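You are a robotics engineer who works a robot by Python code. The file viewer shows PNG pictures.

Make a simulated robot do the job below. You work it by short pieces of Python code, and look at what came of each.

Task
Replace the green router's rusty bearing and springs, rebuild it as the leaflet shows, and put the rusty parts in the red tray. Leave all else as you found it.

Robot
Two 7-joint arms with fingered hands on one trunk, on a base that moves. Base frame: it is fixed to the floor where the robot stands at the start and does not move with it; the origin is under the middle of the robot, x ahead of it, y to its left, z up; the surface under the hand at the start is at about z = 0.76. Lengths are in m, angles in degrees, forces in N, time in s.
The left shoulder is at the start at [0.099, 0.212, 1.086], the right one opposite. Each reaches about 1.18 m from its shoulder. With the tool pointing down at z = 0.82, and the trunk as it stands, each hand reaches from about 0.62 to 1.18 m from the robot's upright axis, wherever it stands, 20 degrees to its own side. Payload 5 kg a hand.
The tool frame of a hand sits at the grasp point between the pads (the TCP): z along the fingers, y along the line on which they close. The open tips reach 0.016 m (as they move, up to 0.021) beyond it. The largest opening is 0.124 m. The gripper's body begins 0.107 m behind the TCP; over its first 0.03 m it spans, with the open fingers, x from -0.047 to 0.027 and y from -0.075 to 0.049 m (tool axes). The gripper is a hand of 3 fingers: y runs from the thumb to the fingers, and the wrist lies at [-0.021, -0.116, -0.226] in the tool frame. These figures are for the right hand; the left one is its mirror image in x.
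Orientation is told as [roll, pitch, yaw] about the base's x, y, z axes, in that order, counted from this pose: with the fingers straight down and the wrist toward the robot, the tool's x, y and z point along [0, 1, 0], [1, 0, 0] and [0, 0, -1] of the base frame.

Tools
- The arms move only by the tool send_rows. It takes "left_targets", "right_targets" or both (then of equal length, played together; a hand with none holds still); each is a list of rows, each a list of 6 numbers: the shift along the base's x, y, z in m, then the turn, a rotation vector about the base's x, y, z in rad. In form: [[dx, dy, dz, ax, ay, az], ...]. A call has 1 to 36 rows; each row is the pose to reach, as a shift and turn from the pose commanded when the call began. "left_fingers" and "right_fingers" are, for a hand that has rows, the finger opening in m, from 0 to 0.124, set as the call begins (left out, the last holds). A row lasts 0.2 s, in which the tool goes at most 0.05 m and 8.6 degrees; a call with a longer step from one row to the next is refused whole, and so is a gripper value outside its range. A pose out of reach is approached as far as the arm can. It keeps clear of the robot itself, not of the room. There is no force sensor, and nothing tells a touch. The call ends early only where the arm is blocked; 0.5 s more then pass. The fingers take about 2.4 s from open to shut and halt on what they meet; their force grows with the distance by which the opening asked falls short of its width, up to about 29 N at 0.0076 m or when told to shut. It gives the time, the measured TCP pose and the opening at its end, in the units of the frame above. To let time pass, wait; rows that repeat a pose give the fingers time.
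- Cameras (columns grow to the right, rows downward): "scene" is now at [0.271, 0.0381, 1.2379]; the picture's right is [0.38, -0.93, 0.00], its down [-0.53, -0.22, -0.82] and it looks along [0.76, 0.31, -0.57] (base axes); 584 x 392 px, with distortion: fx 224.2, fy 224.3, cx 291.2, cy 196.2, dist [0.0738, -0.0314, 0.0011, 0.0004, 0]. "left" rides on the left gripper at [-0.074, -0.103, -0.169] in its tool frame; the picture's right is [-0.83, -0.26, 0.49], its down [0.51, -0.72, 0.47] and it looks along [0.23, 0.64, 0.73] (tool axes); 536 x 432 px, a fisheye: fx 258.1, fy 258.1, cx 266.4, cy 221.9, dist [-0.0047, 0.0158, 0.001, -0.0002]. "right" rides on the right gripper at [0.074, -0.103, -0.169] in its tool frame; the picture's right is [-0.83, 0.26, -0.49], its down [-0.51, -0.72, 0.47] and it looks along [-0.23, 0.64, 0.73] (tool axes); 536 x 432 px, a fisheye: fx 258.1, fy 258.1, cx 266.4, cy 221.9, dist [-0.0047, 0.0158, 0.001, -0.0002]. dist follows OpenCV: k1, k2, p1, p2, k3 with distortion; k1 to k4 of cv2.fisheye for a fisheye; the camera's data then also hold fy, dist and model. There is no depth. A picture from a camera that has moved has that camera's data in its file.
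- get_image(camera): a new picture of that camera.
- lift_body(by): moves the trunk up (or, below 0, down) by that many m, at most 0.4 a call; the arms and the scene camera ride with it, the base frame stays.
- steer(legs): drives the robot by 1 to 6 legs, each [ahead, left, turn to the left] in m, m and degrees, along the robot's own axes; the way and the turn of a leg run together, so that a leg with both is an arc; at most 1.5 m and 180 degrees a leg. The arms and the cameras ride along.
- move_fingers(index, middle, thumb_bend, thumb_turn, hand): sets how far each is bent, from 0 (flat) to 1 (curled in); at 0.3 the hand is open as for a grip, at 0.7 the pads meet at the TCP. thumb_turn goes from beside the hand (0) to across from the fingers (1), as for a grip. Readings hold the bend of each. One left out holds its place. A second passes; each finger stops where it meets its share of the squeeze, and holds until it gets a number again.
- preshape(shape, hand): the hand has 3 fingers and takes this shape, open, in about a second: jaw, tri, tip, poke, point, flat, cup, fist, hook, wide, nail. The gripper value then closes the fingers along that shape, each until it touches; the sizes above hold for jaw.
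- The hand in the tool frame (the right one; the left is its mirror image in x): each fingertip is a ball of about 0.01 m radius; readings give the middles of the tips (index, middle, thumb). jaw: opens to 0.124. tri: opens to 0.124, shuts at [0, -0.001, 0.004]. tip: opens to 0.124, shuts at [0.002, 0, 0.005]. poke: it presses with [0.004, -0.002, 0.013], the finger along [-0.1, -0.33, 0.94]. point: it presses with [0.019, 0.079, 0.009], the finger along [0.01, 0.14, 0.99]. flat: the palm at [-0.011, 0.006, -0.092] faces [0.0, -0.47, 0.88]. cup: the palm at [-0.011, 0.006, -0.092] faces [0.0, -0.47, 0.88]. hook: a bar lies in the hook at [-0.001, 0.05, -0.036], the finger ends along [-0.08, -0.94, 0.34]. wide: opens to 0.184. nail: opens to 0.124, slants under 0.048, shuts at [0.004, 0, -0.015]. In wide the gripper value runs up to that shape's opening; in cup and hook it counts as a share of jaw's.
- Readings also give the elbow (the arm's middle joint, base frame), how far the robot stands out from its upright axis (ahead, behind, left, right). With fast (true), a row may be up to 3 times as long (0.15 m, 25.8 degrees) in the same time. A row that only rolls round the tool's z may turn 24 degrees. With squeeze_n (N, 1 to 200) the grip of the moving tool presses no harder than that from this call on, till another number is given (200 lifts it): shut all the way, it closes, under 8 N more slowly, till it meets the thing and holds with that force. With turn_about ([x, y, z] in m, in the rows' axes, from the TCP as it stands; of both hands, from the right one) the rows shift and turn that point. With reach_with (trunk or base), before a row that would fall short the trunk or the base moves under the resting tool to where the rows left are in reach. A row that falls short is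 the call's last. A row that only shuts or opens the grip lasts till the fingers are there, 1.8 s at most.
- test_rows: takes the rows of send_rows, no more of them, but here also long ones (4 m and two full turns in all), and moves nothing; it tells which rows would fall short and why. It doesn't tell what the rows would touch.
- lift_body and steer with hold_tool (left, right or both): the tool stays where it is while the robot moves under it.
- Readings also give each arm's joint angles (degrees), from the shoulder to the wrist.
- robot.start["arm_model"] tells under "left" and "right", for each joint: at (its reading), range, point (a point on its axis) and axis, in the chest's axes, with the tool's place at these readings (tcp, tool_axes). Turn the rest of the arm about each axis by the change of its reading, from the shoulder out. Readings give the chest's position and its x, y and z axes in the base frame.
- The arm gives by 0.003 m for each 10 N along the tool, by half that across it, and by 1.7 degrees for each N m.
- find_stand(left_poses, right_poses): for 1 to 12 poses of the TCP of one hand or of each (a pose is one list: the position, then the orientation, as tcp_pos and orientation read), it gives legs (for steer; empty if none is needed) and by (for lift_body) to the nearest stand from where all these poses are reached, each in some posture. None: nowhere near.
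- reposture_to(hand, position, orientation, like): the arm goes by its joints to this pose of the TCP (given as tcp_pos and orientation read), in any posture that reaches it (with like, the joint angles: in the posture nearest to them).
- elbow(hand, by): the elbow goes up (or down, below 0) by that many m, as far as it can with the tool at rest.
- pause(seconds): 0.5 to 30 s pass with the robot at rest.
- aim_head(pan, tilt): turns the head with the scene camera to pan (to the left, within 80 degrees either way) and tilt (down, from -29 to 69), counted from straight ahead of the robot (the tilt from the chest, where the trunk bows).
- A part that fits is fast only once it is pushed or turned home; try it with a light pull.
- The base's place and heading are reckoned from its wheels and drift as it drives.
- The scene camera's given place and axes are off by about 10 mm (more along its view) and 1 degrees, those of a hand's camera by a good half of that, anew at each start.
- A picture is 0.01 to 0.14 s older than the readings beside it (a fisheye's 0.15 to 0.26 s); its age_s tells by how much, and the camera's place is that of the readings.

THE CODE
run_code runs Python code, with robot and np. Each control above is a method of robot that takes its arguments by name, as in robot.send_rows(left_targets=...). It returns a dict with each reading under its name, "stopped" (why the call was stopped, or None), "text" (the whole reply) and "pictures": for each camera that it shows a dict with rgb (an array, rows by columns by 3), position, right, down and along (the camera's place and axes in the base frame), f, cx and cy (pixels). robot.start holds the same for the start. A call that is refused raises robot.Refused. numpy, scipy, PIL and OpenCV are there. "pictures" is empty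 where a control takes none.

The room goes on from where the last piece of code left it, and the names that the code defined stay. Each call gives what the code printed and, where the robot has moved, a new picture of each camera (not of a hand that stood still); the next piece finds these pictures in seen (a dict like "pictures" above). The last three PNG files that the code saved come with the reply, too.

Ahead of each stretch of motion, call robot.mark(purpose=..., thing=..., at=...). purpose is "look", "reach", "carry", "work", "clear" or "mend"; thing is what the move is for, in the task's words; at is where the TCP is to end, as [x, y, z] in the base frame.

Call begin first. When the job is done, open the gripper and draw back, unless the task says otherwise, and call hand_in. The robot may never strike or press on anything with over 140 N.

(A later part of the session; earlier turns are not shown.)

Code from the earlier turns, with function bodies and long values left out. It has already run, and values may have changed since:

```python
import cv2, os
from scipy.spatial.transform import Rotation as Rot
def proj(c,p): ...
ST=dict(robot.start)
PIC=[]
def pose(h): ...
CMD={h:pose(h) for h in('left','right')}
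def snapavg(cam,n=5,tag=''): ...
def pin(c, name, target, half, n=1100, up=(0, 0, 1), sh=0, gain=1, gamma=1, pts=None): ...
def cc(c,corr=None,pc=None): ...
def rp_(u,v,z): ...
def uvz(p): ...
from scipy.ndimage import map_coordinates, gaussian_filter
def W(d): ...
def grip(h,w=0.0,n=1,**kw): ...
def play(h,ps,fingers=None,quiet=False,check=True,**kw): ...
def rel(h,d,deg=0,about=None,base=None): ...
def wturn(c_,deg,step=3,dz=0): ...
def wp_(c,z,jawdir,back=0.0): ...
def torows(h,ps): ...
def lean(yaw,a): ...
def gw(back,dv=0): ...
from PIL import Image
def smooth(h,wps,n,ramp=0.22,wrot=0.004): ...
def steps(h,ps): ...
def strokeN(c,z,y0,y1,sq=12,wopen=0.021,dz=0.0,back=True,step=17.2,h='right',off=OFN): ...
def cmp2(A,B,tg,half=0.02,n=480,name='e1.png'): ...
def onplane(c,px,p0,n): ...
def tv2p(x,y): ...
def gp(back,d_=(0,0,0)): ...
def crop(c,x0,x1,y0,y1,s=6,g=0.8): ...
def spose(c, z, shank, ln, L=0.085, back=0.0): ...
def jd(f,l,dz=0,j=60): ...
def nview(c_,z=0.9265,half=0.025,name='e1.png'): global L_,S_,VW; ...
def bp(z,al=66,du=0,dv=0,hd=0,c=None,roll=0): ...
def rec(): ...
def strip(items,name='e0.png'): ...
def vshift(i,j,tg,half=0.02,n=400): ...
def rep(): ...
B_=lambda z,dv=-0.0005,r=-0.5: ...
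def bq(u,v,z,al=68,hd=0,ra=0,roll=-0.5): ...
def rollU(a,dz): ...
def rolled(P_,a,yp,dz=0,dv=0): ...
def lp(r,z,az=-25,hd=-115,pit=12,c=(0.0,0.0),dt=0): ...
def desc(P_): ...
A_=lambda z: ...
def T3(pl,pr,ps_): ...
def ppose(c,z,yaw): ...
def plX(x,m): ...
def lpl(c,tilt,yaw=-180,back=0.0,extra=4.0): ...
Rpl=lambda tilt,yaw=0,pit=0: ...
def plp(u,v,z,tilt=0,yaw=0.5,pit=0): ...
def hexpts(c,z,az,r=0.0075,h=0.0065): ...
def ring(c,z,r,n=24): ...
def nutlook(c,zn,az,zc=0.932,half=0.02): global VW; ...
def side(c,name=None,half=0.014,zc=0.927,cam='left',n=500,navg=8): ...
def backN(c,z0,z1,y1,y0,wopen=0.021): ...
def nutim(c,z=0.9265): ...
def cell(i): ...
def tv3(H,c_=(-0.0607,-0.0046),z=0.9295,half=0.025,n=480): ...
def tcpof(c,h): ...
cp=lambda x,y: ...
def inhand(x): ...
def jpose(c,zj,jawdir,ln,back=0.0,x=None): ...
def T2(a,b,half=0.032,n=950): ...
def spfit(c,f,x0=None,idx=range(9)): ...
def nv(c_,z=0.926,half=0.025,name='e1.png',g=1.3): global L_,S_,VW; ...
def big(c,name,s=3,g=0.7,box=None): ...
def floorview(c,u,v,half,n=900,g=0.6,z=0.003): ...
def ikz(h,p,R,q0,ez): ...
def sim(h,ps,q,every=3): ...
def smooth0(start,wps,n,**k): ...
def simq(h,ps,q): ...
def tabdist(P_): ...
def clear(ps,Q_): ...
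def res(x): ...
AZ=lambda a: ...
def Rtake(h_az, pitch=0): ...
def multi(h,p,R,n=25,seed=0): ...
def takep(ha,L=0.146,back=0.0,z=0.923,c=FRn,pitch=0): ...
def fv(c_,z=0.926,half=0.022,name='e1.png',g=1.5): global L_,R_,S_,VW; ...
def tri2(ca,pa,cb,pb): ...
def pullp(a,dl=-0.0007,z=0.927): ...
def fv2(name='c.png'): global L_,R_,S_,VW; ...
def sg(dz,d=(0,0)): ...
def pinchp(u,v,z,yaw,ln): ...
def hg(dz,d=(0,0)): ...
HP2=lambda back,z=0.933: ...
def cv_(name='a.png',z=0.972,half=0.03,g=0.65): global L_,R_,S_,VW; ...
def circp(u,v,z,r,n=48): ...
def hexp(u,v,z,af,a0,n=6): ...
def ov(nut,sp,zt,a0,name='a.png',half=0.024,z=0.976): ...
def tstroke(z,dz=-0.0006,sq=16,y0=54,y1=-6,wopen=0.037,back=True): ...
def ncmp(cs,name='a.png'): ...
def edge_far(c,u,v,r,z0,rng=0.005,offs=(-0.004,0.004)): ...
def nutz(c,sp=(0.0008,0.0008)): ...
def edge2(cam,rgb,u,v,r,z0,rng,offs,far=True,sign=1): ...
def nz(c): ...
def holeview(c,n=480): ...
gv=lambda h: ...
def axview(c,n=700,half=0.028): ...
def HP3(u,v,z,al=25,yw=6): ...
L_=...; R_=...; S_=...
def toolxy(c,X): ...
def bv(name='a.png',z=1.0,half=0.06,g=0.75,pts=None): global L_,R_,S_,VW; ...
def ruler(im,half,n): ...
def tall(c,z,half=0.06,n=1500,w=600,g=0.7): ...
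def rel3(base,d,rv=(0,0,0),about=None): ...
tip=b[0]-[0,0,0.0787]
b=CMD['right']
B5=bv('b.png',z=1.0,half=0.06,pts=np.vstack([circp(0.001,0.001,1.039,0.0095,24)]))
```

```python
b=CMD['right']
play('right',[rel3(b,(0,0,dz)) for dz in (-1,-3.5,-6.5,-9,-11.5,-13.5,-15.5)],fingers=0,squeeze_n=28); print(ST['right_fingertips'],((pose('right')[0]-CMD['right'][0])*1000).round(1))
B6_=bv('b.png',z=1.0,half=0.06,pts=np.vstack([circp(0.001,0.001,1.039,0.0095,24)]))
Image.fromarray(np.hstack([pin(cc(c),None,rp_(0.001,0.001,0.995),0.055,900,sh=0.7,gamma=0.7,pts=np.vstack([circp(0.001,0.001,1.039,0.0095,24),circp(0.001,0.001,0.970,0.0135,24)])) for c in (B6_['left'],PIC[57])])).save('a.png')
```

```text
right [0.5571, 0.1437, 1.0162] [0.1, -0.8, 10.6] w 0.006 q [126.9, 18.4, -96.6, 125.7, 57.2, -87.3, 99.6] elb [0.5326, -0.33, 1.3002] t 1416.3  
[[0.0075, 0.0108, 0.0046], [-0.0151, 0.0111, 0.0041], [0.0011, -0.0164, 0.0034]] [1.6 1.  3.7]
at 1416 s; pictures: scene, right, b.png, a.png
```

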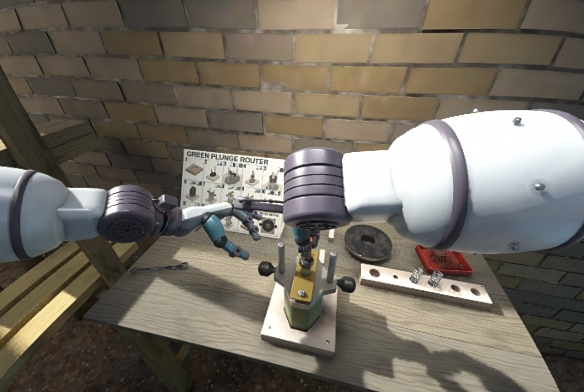

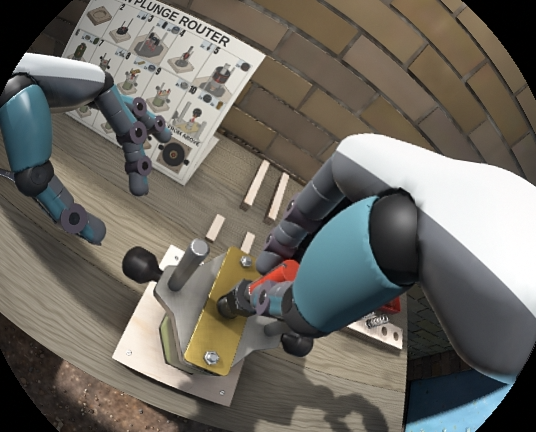

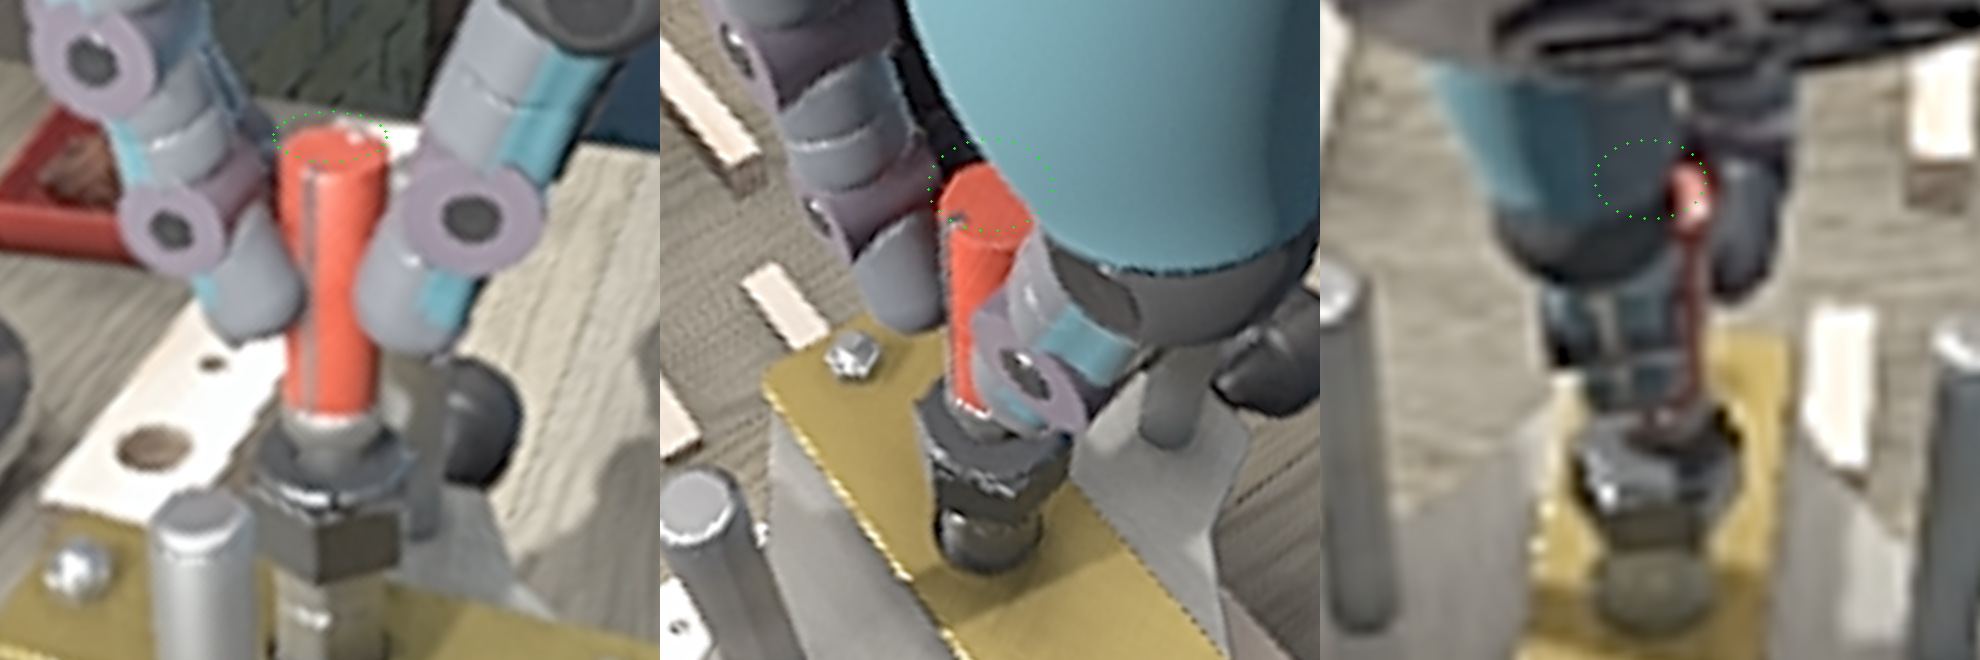

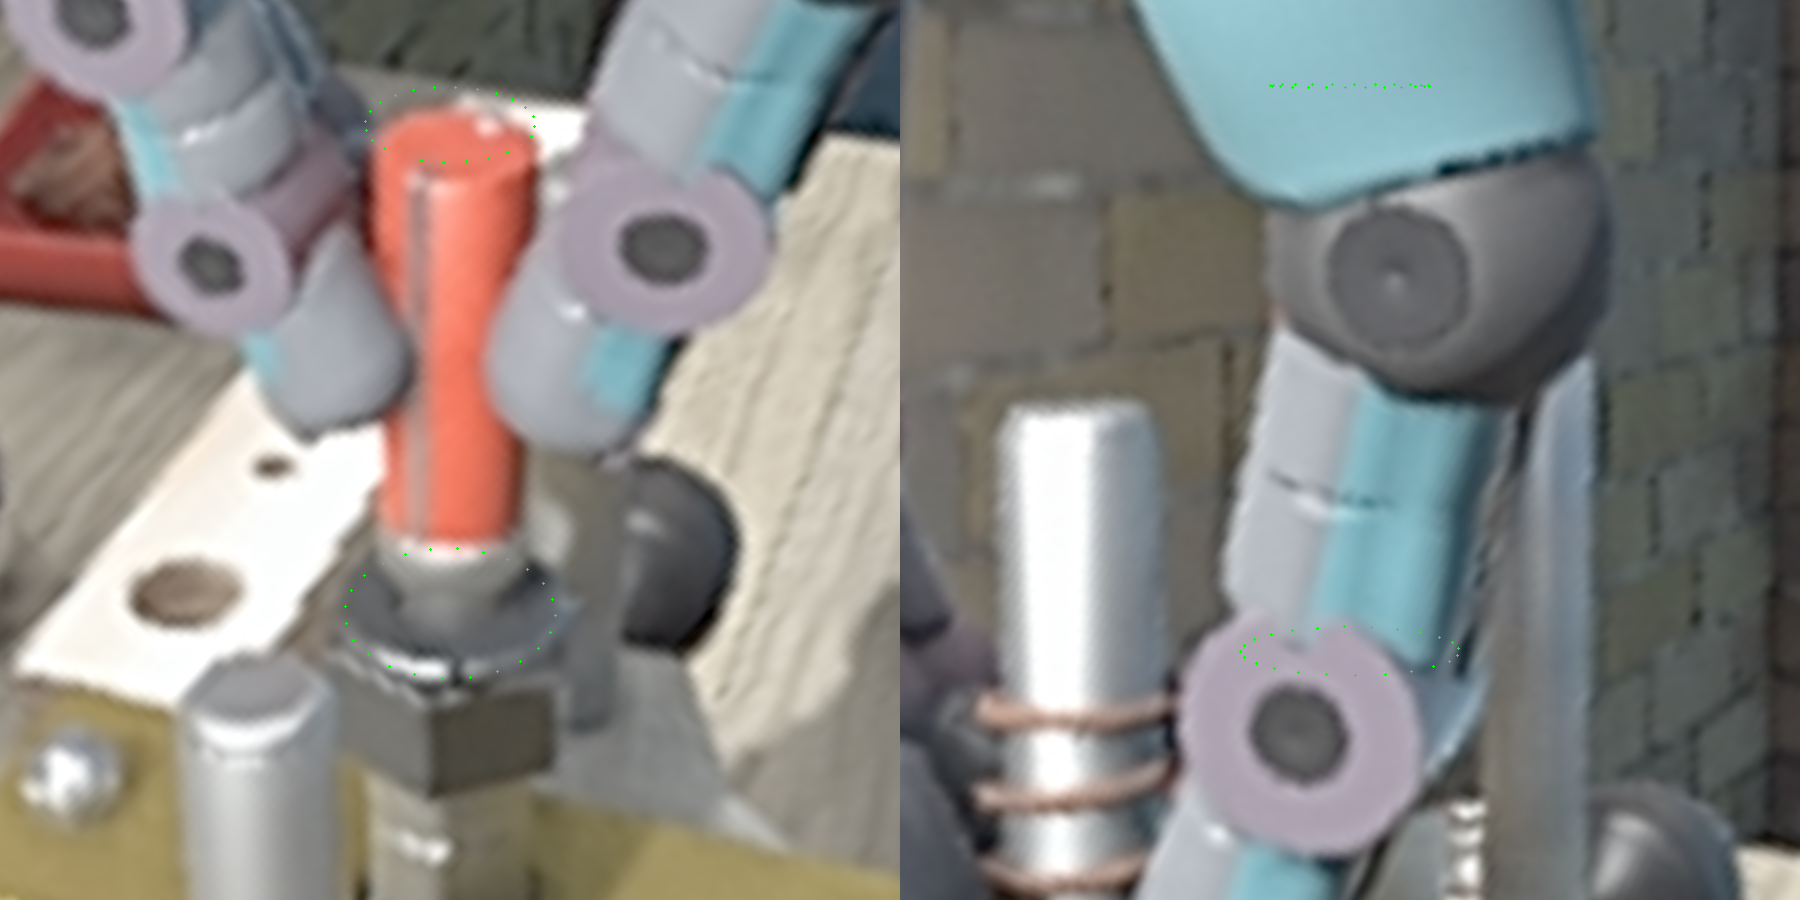

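```python
def zs_(c,half=0.055,n=1100,w=480):
    c=cc(c); pts=np.vstack([circp(0.001,0.001,1.039,0.0092,24),circp(0.001,0.001,0.970,0.0135,24),circp(0.001,0.001,0.9865,0.0092,24)])
    return pin(c,None,rp_(0.001,0.001,0.995),half,n,sh=0.7,gamma=0.7,pts=pts)[:,n//2-w//2:n//2+w//2]
print([(i,PIC[i]['cam'],PIC[i]['st']['clock']) for i in range(44,56)])
Image.fromarray(np.hstack([zs_(c) for c in (B6_['left'],PIC[48],PIC[61],PIC[66])])).save('a.png')
```

```text
[(44, 'scene', 44.6), (45, 'left', 46.9), (46, 'right', 46.9), (47, 'scene', 46.9), (48, 'left', 52.0), (49, 'right', 52.0), (50, 'scene', 52.0), (51, 'left', 55.4), (52, 'right', 55.4), (53, 'left', 57.4), (54, 'right', 57.4), (55, 'right', 62.4)]
at 1416 s; pictures: a.png
```

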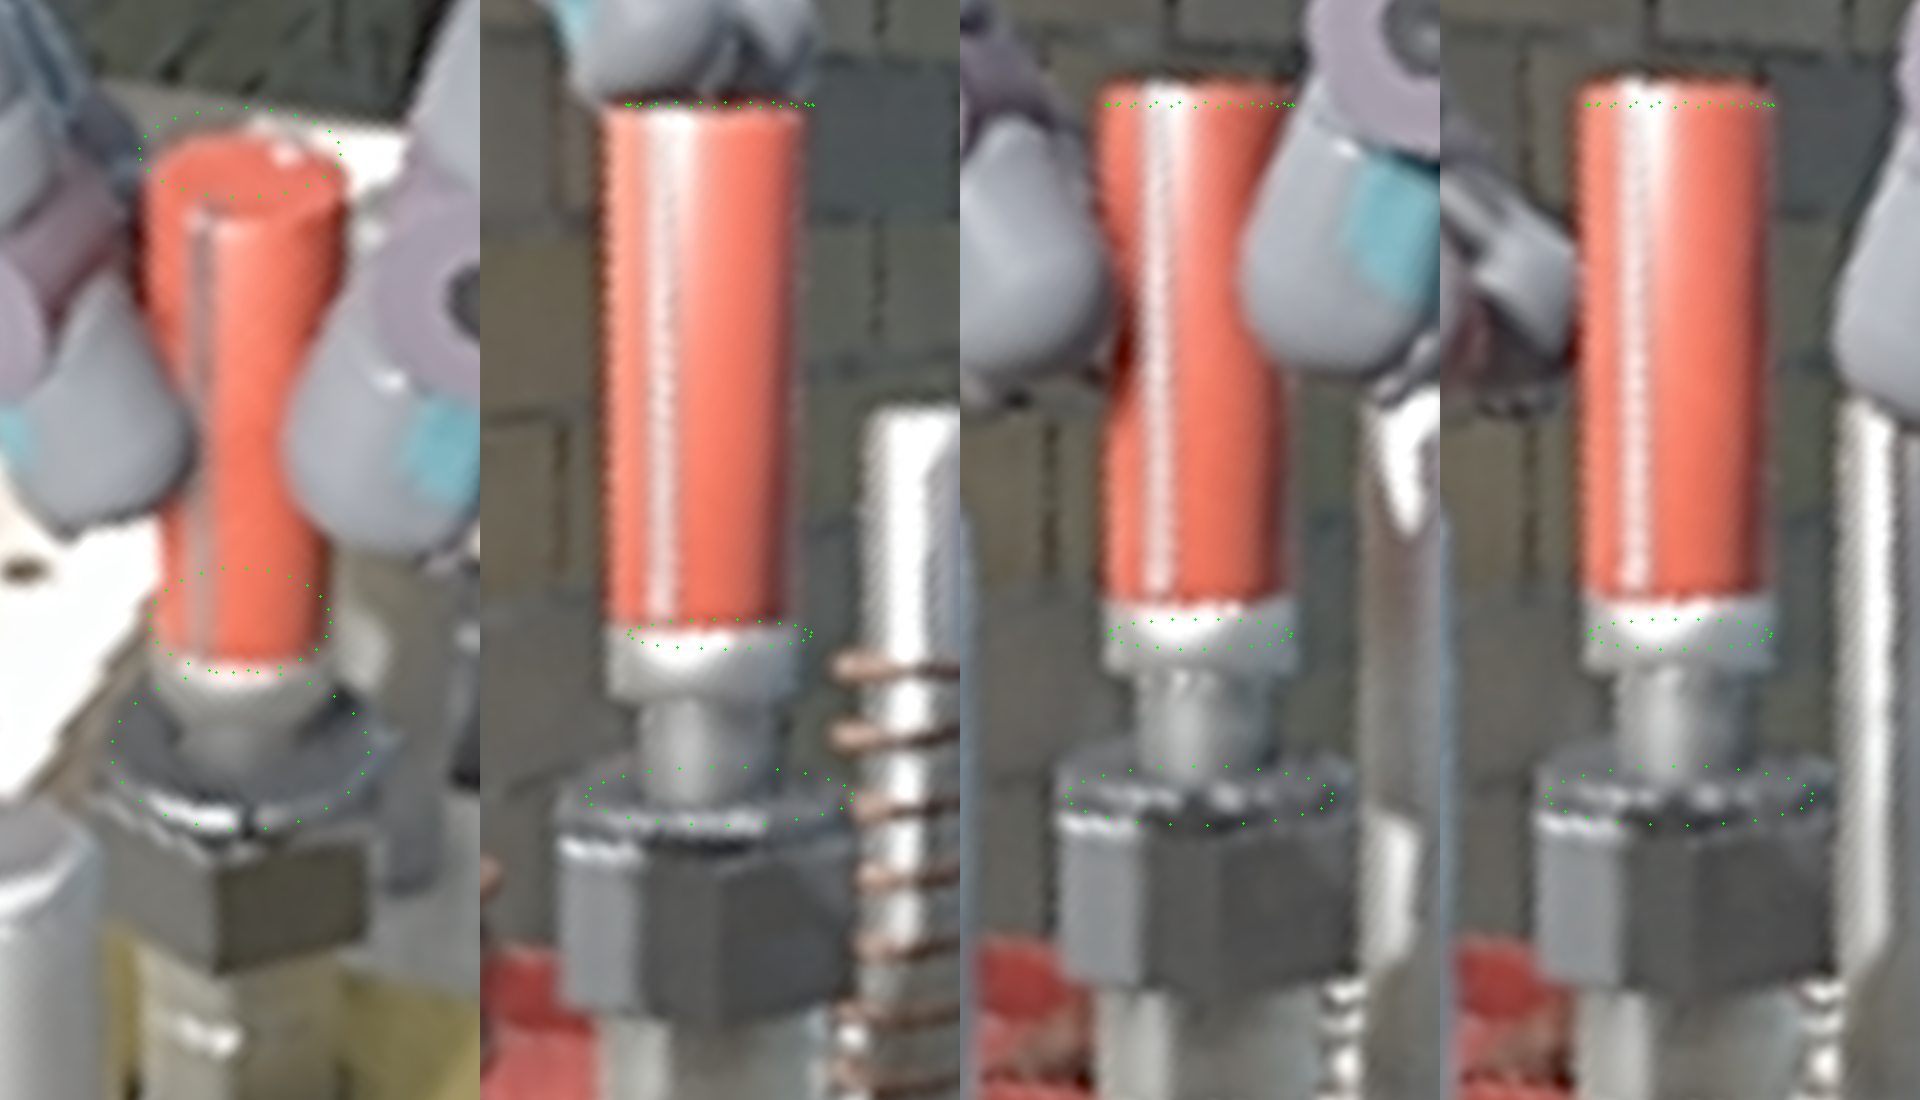

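```python
b=CMD['right']
play('right',[rel3(b,(0,0,dz)) for dz in (-1.5,-3,-4.5)]); print(ST['right_fingertips'],((pose('right')[0]-CMD['right'][0])*1000).round(1))
B7_=bv('b.png',z=1.0,half=0.06)
Image.fromarray(np.hstack([zs_(c) for c in (B5['left'],B6_['left'],B7_['left'])])).save('a.png')
```

```text
right [0.5557, 0.1436, 1.0136] [0.1, -0.9, 10.6] w 0.006 q [126.7, 18.4, -96.8, 125.7, 56.8, -87.2, 99.6] elb [0.5331, -0.3304, 1.296] t 1416.9  
[[0.0075, 0.0108, 0.0046], [-0.0151, 0.0111, 0.0041], [0.0002, -0.0162, 0.0037]] [0.2 0.9 5.6]
at 1417 s; pictures: scene, b.png, a.png
```

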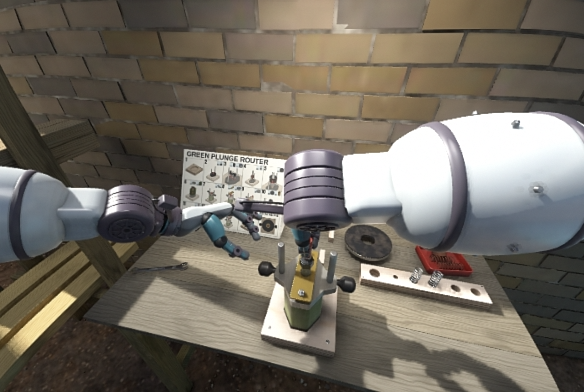

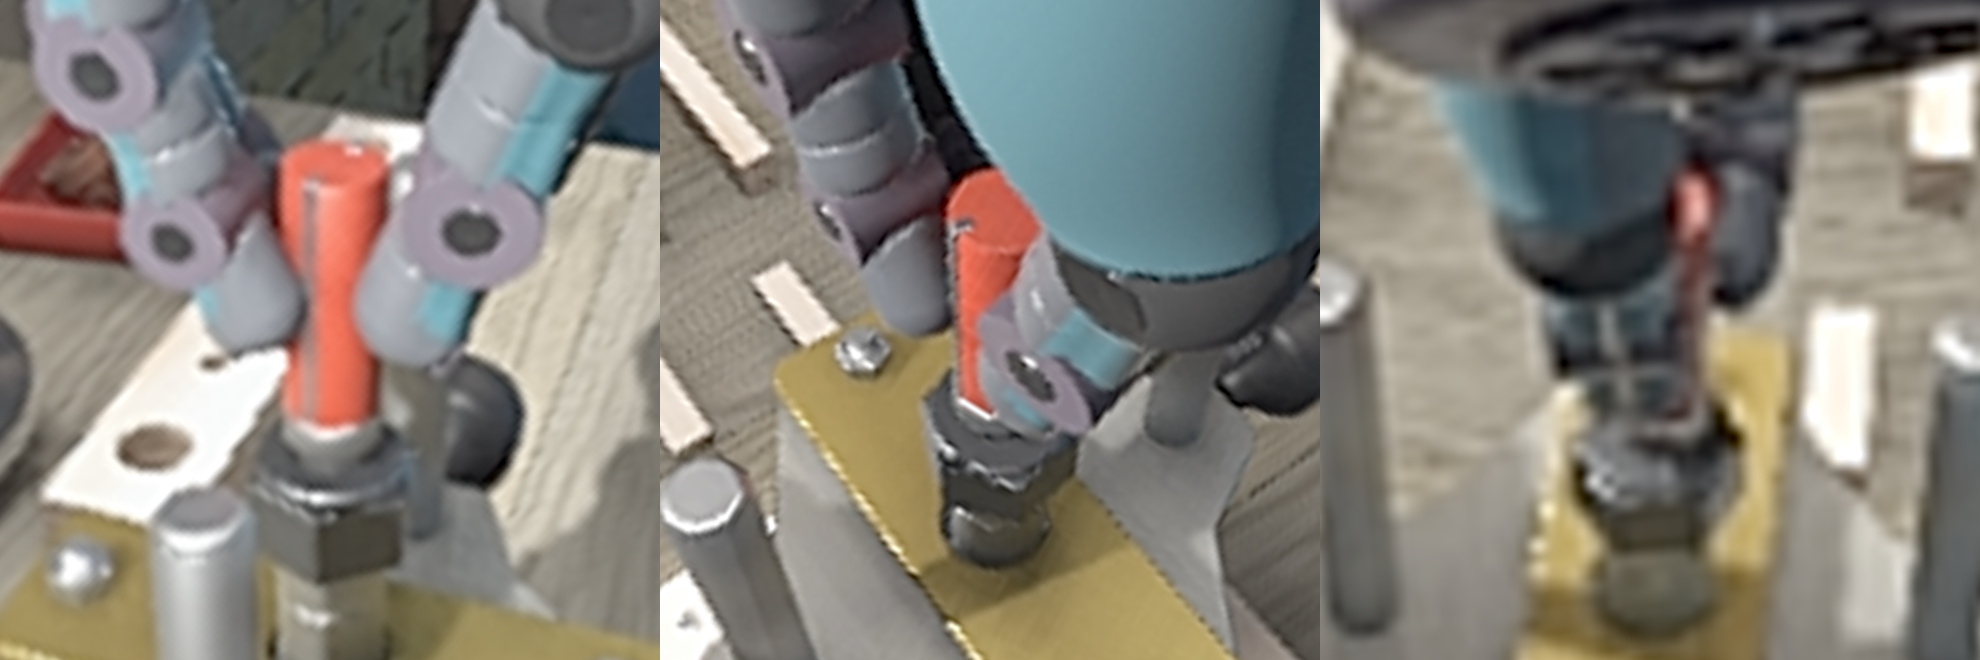

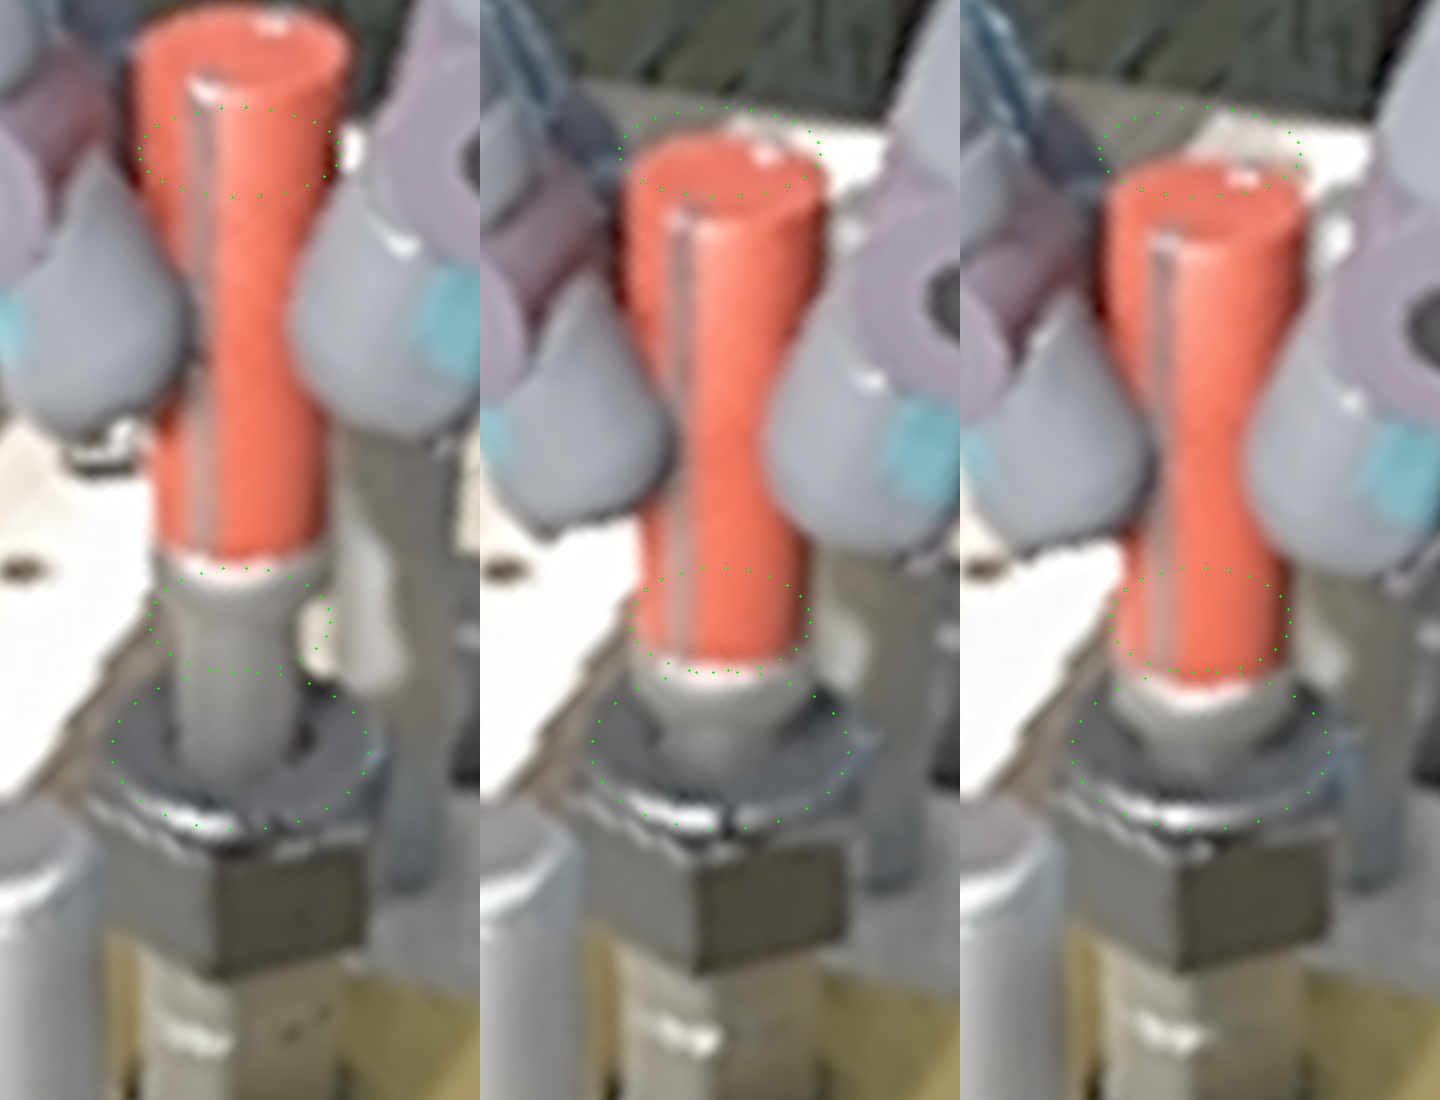

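```python
b=CMD['right']
play('right',[rel3(b,(0,0,dz)) for dz in (2,4.5,6)],quiet=True); print(((pose('right')[0]-CMD['right'][0])*1000).round(1))
a=snapavg('left',5)
grip('right',0.034)
B8_=bv('b.png',z=1.0,half=0.06)
Image.fromarray(np.hstack([zs_(c) for c in (B7_['left'],a,B8_['left'],PIC[48])])).save('a.png')
```

```text
[-0.3  0.4  0. ]
right [0.5562, 0.1409, 1.0145] [-0.1, -0.7, 10.6] w 0.0355 q [126.8, 18.5, -96.6, 125.8, 57.1, -87.4, 99.5] elb [0.5354, -0.329, 1.2965] t 1419.2  
[[0.0091, 0.0263, 0.0051], [-0.0161, 0.0273, 0.004], [-0.0003, -0.0275, 0.0027]] give [ 0.7 -1.8  0.5]
at 1419 s; pictures: scene, right, b.png, a.png
```

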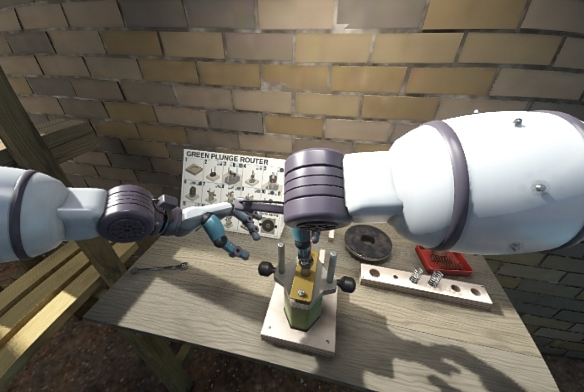

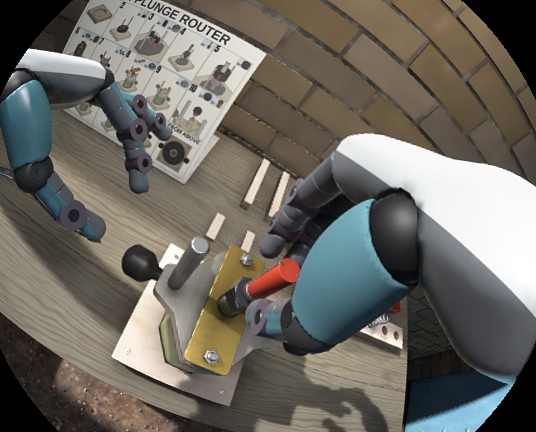

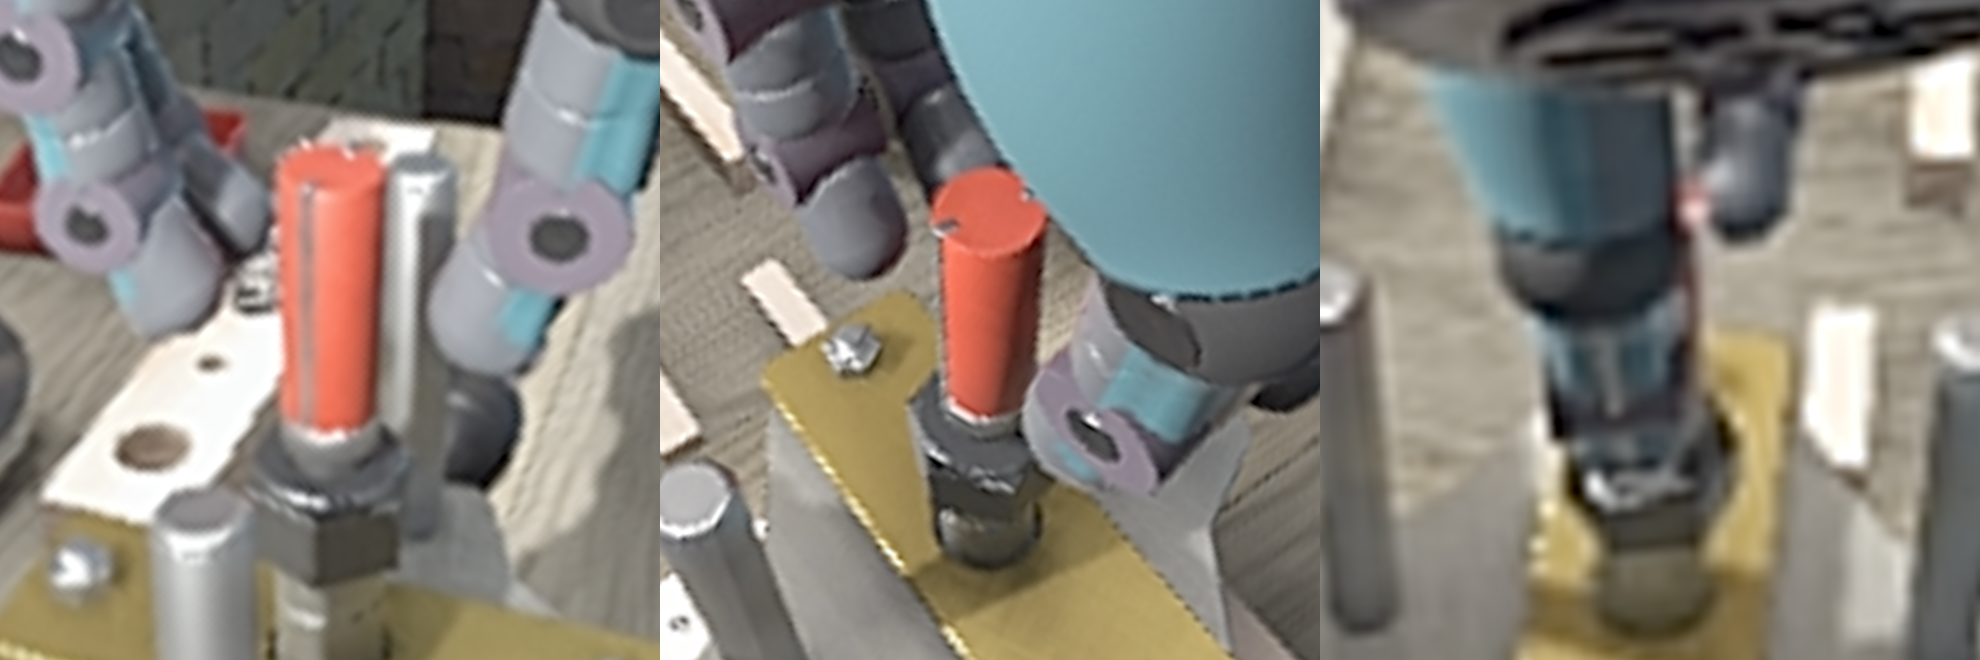

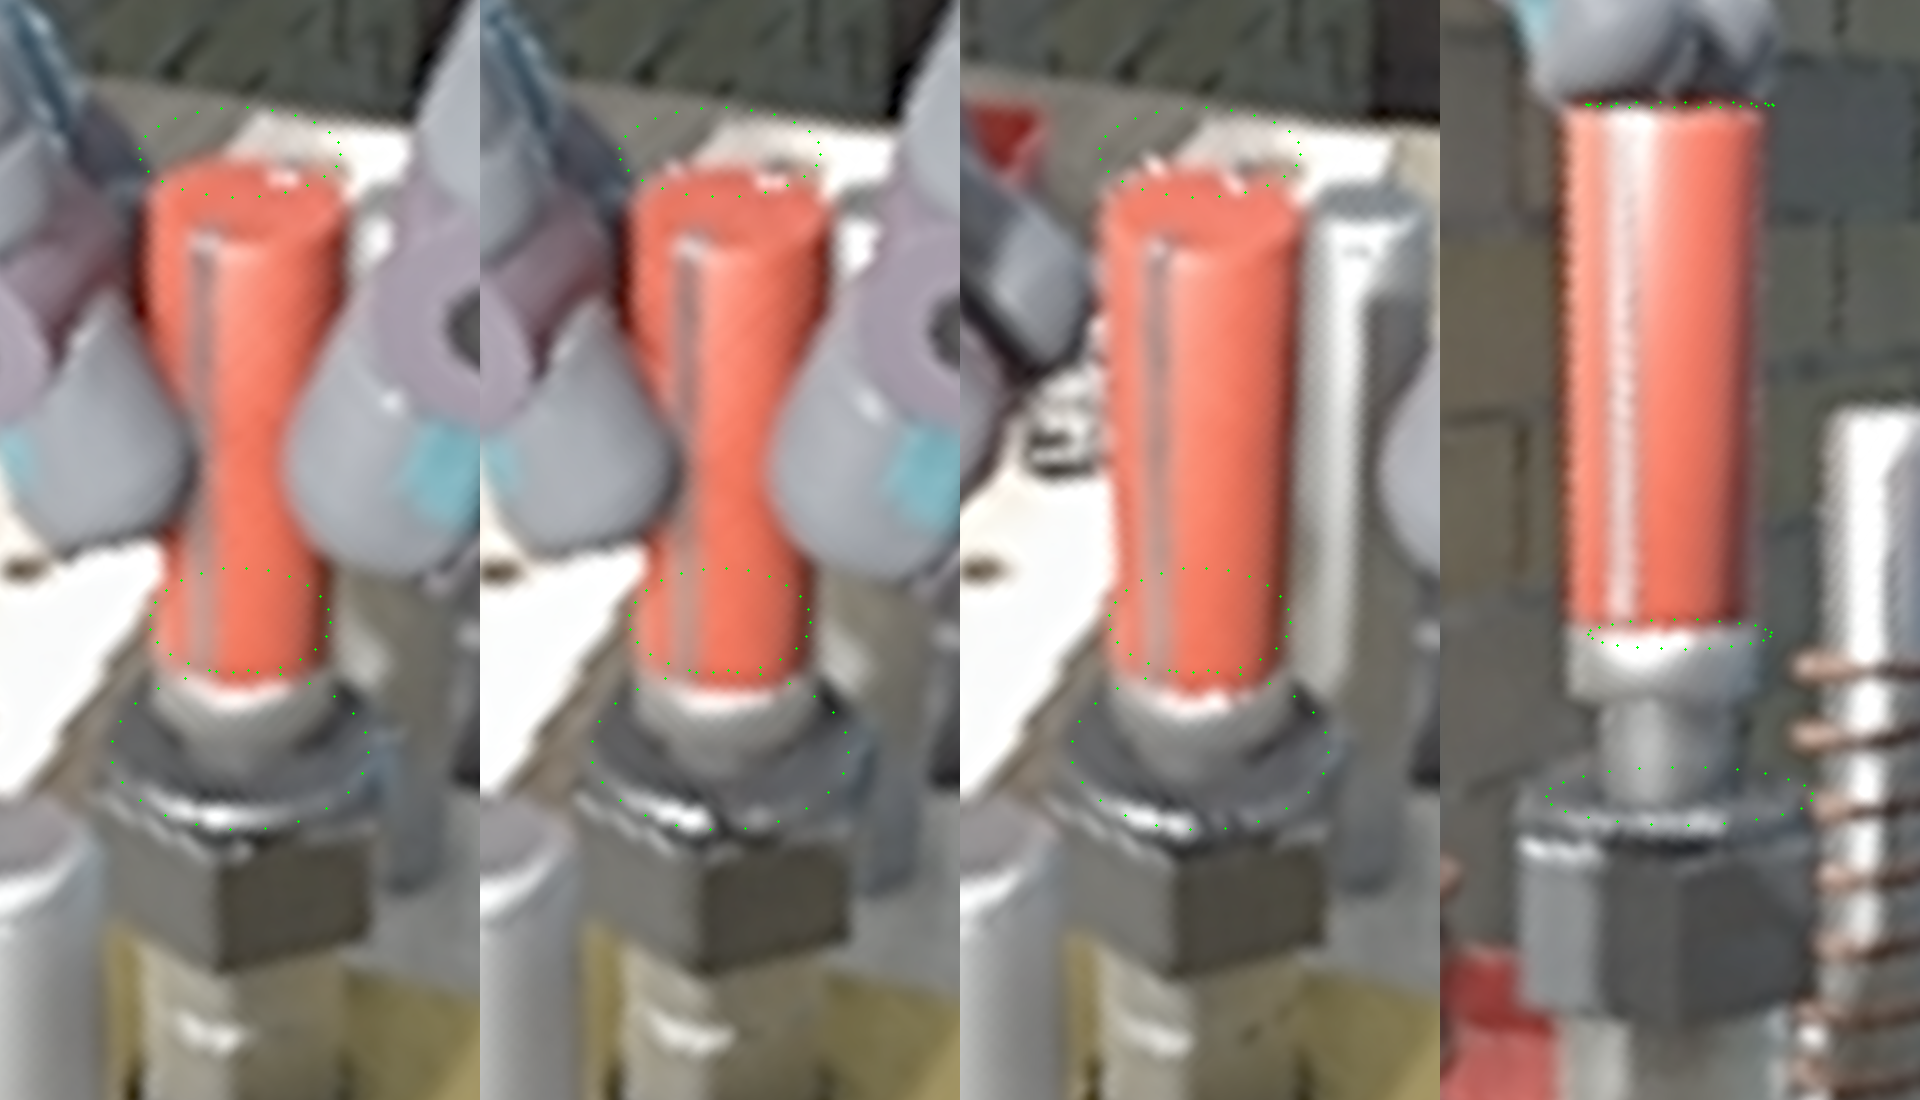

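```python
def zr(c,half=0.05,n=1200,w=640,zt=1.039):
    c=cc(c); pts=np.vstack([circp(0.001,0.001,zt,0.0095,24),circp(0.001,0.001,0.970,0.0135,24),circp(0.001,0.001,0.988,0.0092,24),circp(0.001,0.001,0.920,0.0125,24),circp(0.002,0.061,1.004,0.008,16)])
    return pin(c,None,rp_(0.001,0.001,0.99),half,n,sh=0.7,gamma=0.7,pts=pts)[:,n//2-w//2:n//2+w//2]
Image.fromarray(np.hstack([zr(B8_['right']),zr(PIC[67]),zr(PIC[49])])).save('a.png')
def zq(c,half=0.06,n=1000,w=480):
    c=cc(c); pts=np.vstack([circp(0.001,0.001,1.039,0.0095,24),circp(0.001,0.001,0.970,0.0135,24),circp(0.001,0.001,0.988,0.0092,24)])
    return pin(c,None,rp_(0.001,0.001,0.99),half,n,sh=0.7,gamma=0.7,pts=pts)[:,n//2-w//2:n//2+w//2]
Image.fromarray(np.hstack([zq(c) for c in (B8_['scene'],PIC[50],PIC[47],PIC[45])])).save('b.png')
```

```text
at 1419 s; pictures: a.png, b.png
```

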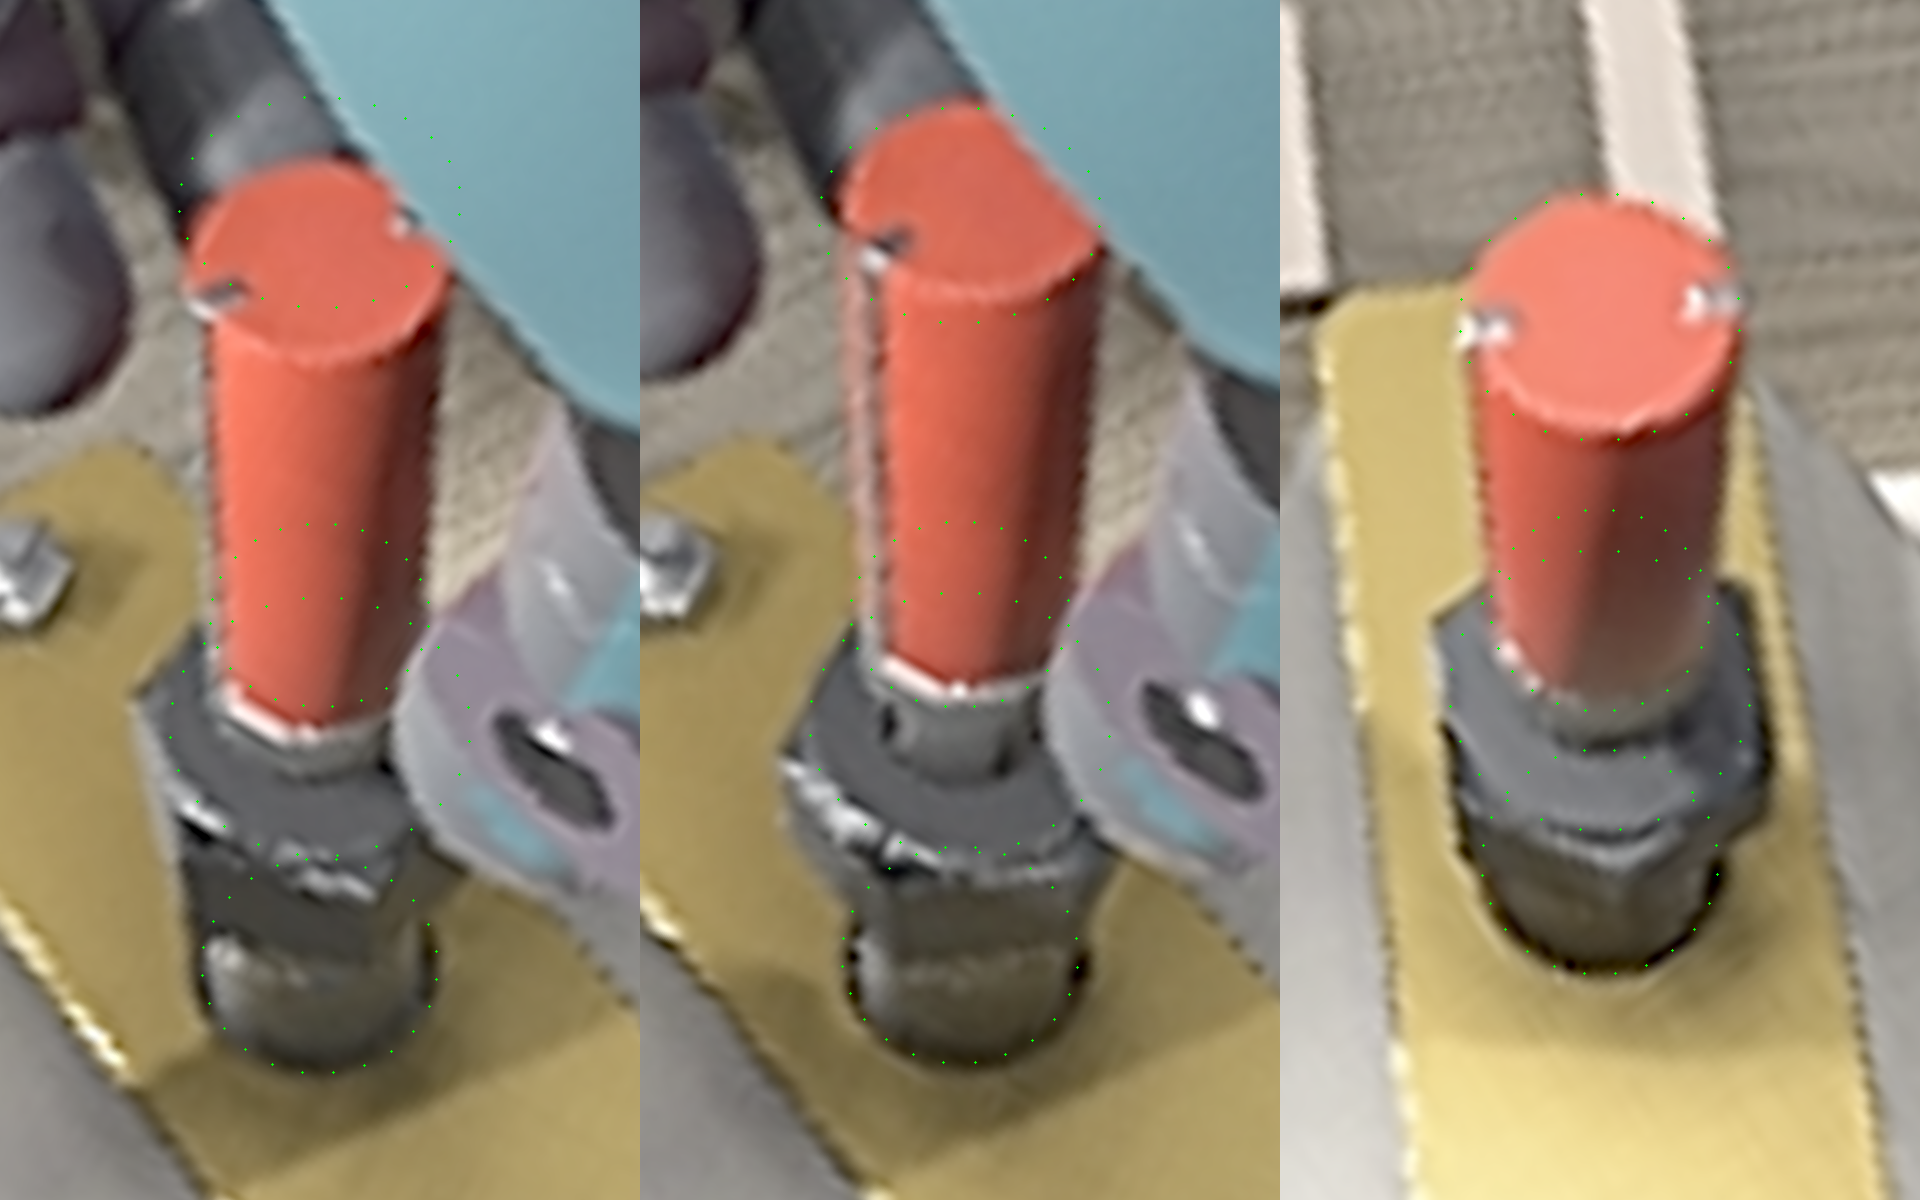

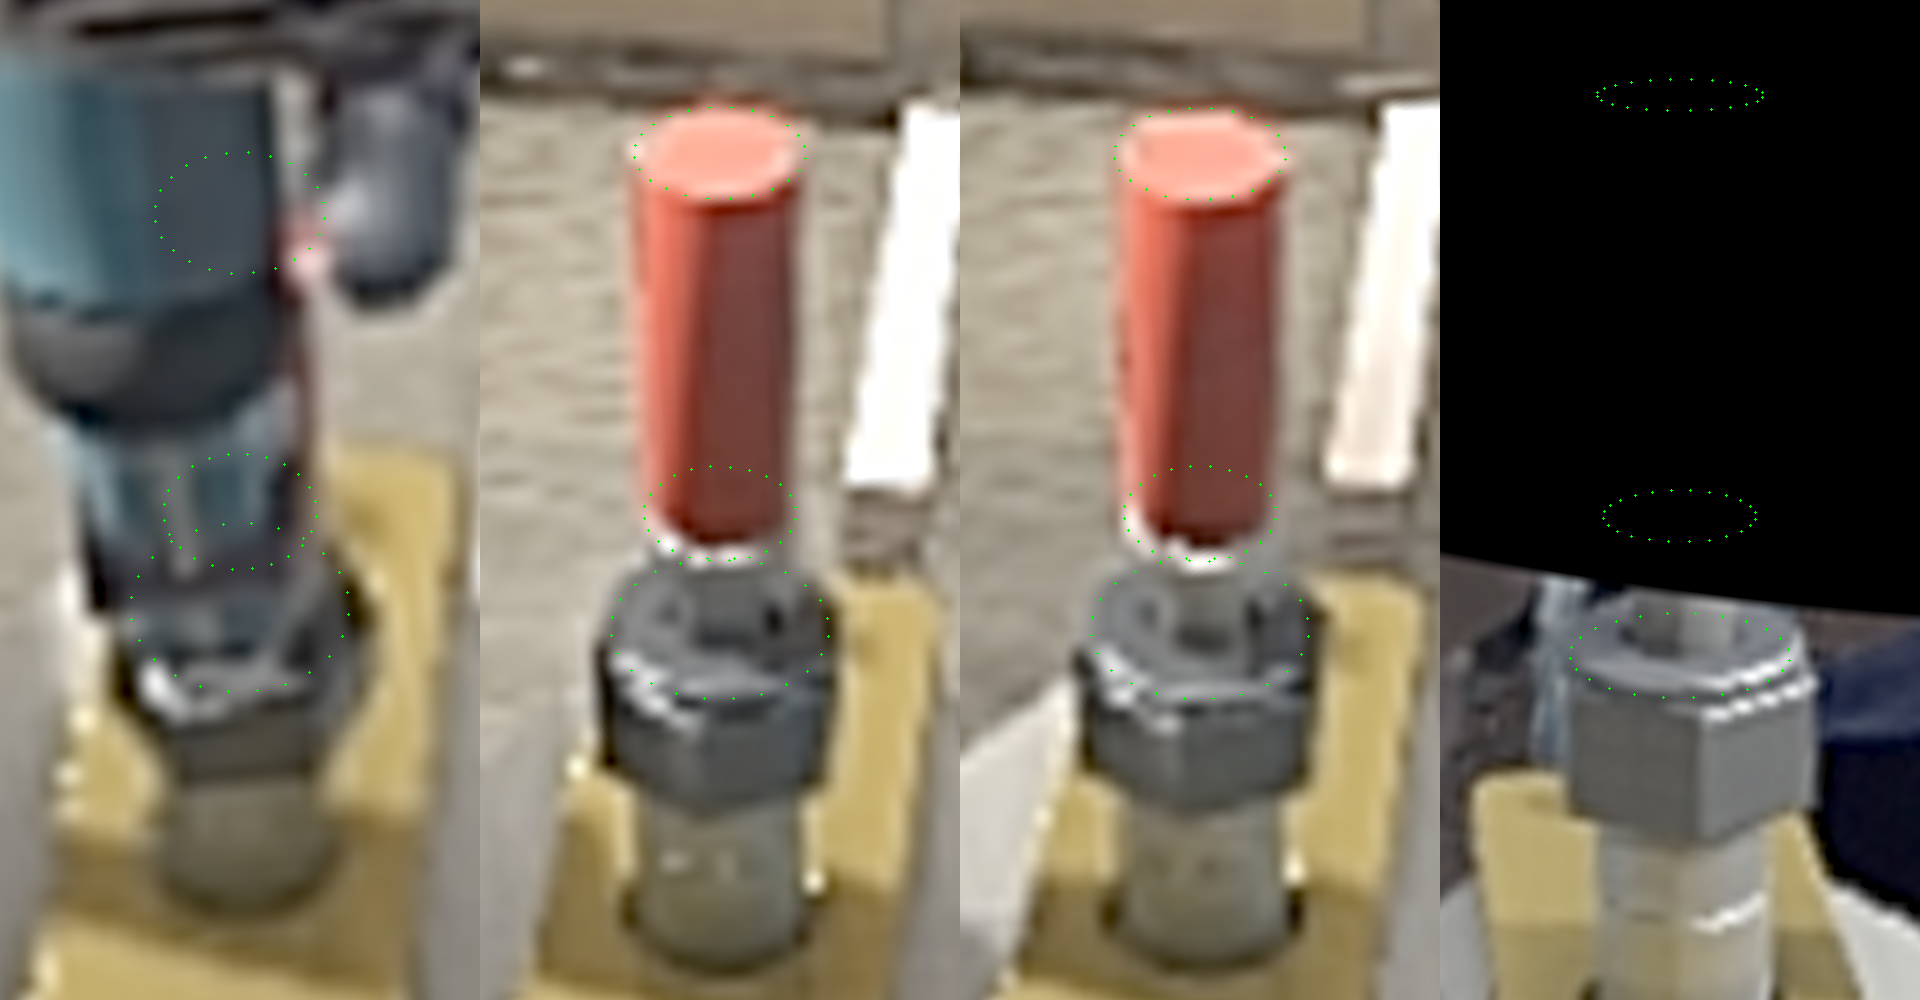

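```python
def bitz(c=None):
    c=snapavg('left',4) if c is None else c; cam=REFB; a=rp_(0.001,0.001,0); e=cam['position']-a; e[2]=0; e/=np.linalg.norm(e); s=np.cross([0,0,1],e)
    rgb=np.asarray(c['rgb']).astype(float); red=rgb[...,0]-rgb[...,1]; g=rgb.mean(2)
    zs=np.arange(0.975,1.012,0.00005); out=0
    for o in np.linspace(-0.001,0.004,9):
        uv=proj(cam,a+s*o+e*np.sqrt(0.0092**2-o*o)+zs[:,None]*[0,0,1]); out=out+map_coordinates(red,[uv[:,1],uv[:,0]],order=3)/9
    k=np.argmax(out>0.5*np.percentile(out,90)); zr_=zs[k]
    zs2=np.arange(0.964,0.975,0.00005); o2=0
    for o in np.linspace(-0.009,-0.003,9):
        uv=proj(cam,a+s*o+e*np.sqrt(0.0135**2-o*o)+zs2[:,None]*[0,0,1]); o2=o2+map_coordinates(g,[uv[:,1],uv[:,0]],order=3)/9
    zn=zs2[np.argmax(gaussian_filter(o2,5))]
    return round(zr_*1000,2),round(zn*1000,2),round((zr_-zn)*1000,2)
REFB=dict(cc(B8_['left']))
for D in (B5,B6_,B7_,B8_): print(bitz(D['left']))
REFB=dict(cc(PIC[48])); print('orig',bitz(PIC[48])); REFB=dict(cc(PIC[61])); print('orig',bitz(PIC[61])); REFB=dict(cc(B8_['left']))
```

```text
(np.float64(999.5), np.float64(970.3), np.float64(29.2))
(np.float64(987.25), np.float64(971.1), np.float64(16.15))
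(np.float64(984.6), np.float64(971.2), np.float64(13.4))
(np.float64(983.7), np.float64(970.4), np.float64(13.3))
orig (np.float64(988.75), np.float64(970.1), np.float64(18.65))
orig (np.float64(990.95), np.float64(972.65), np.float64(18.3))
at 1419 s; pictures: none, as the robot has not moved
```

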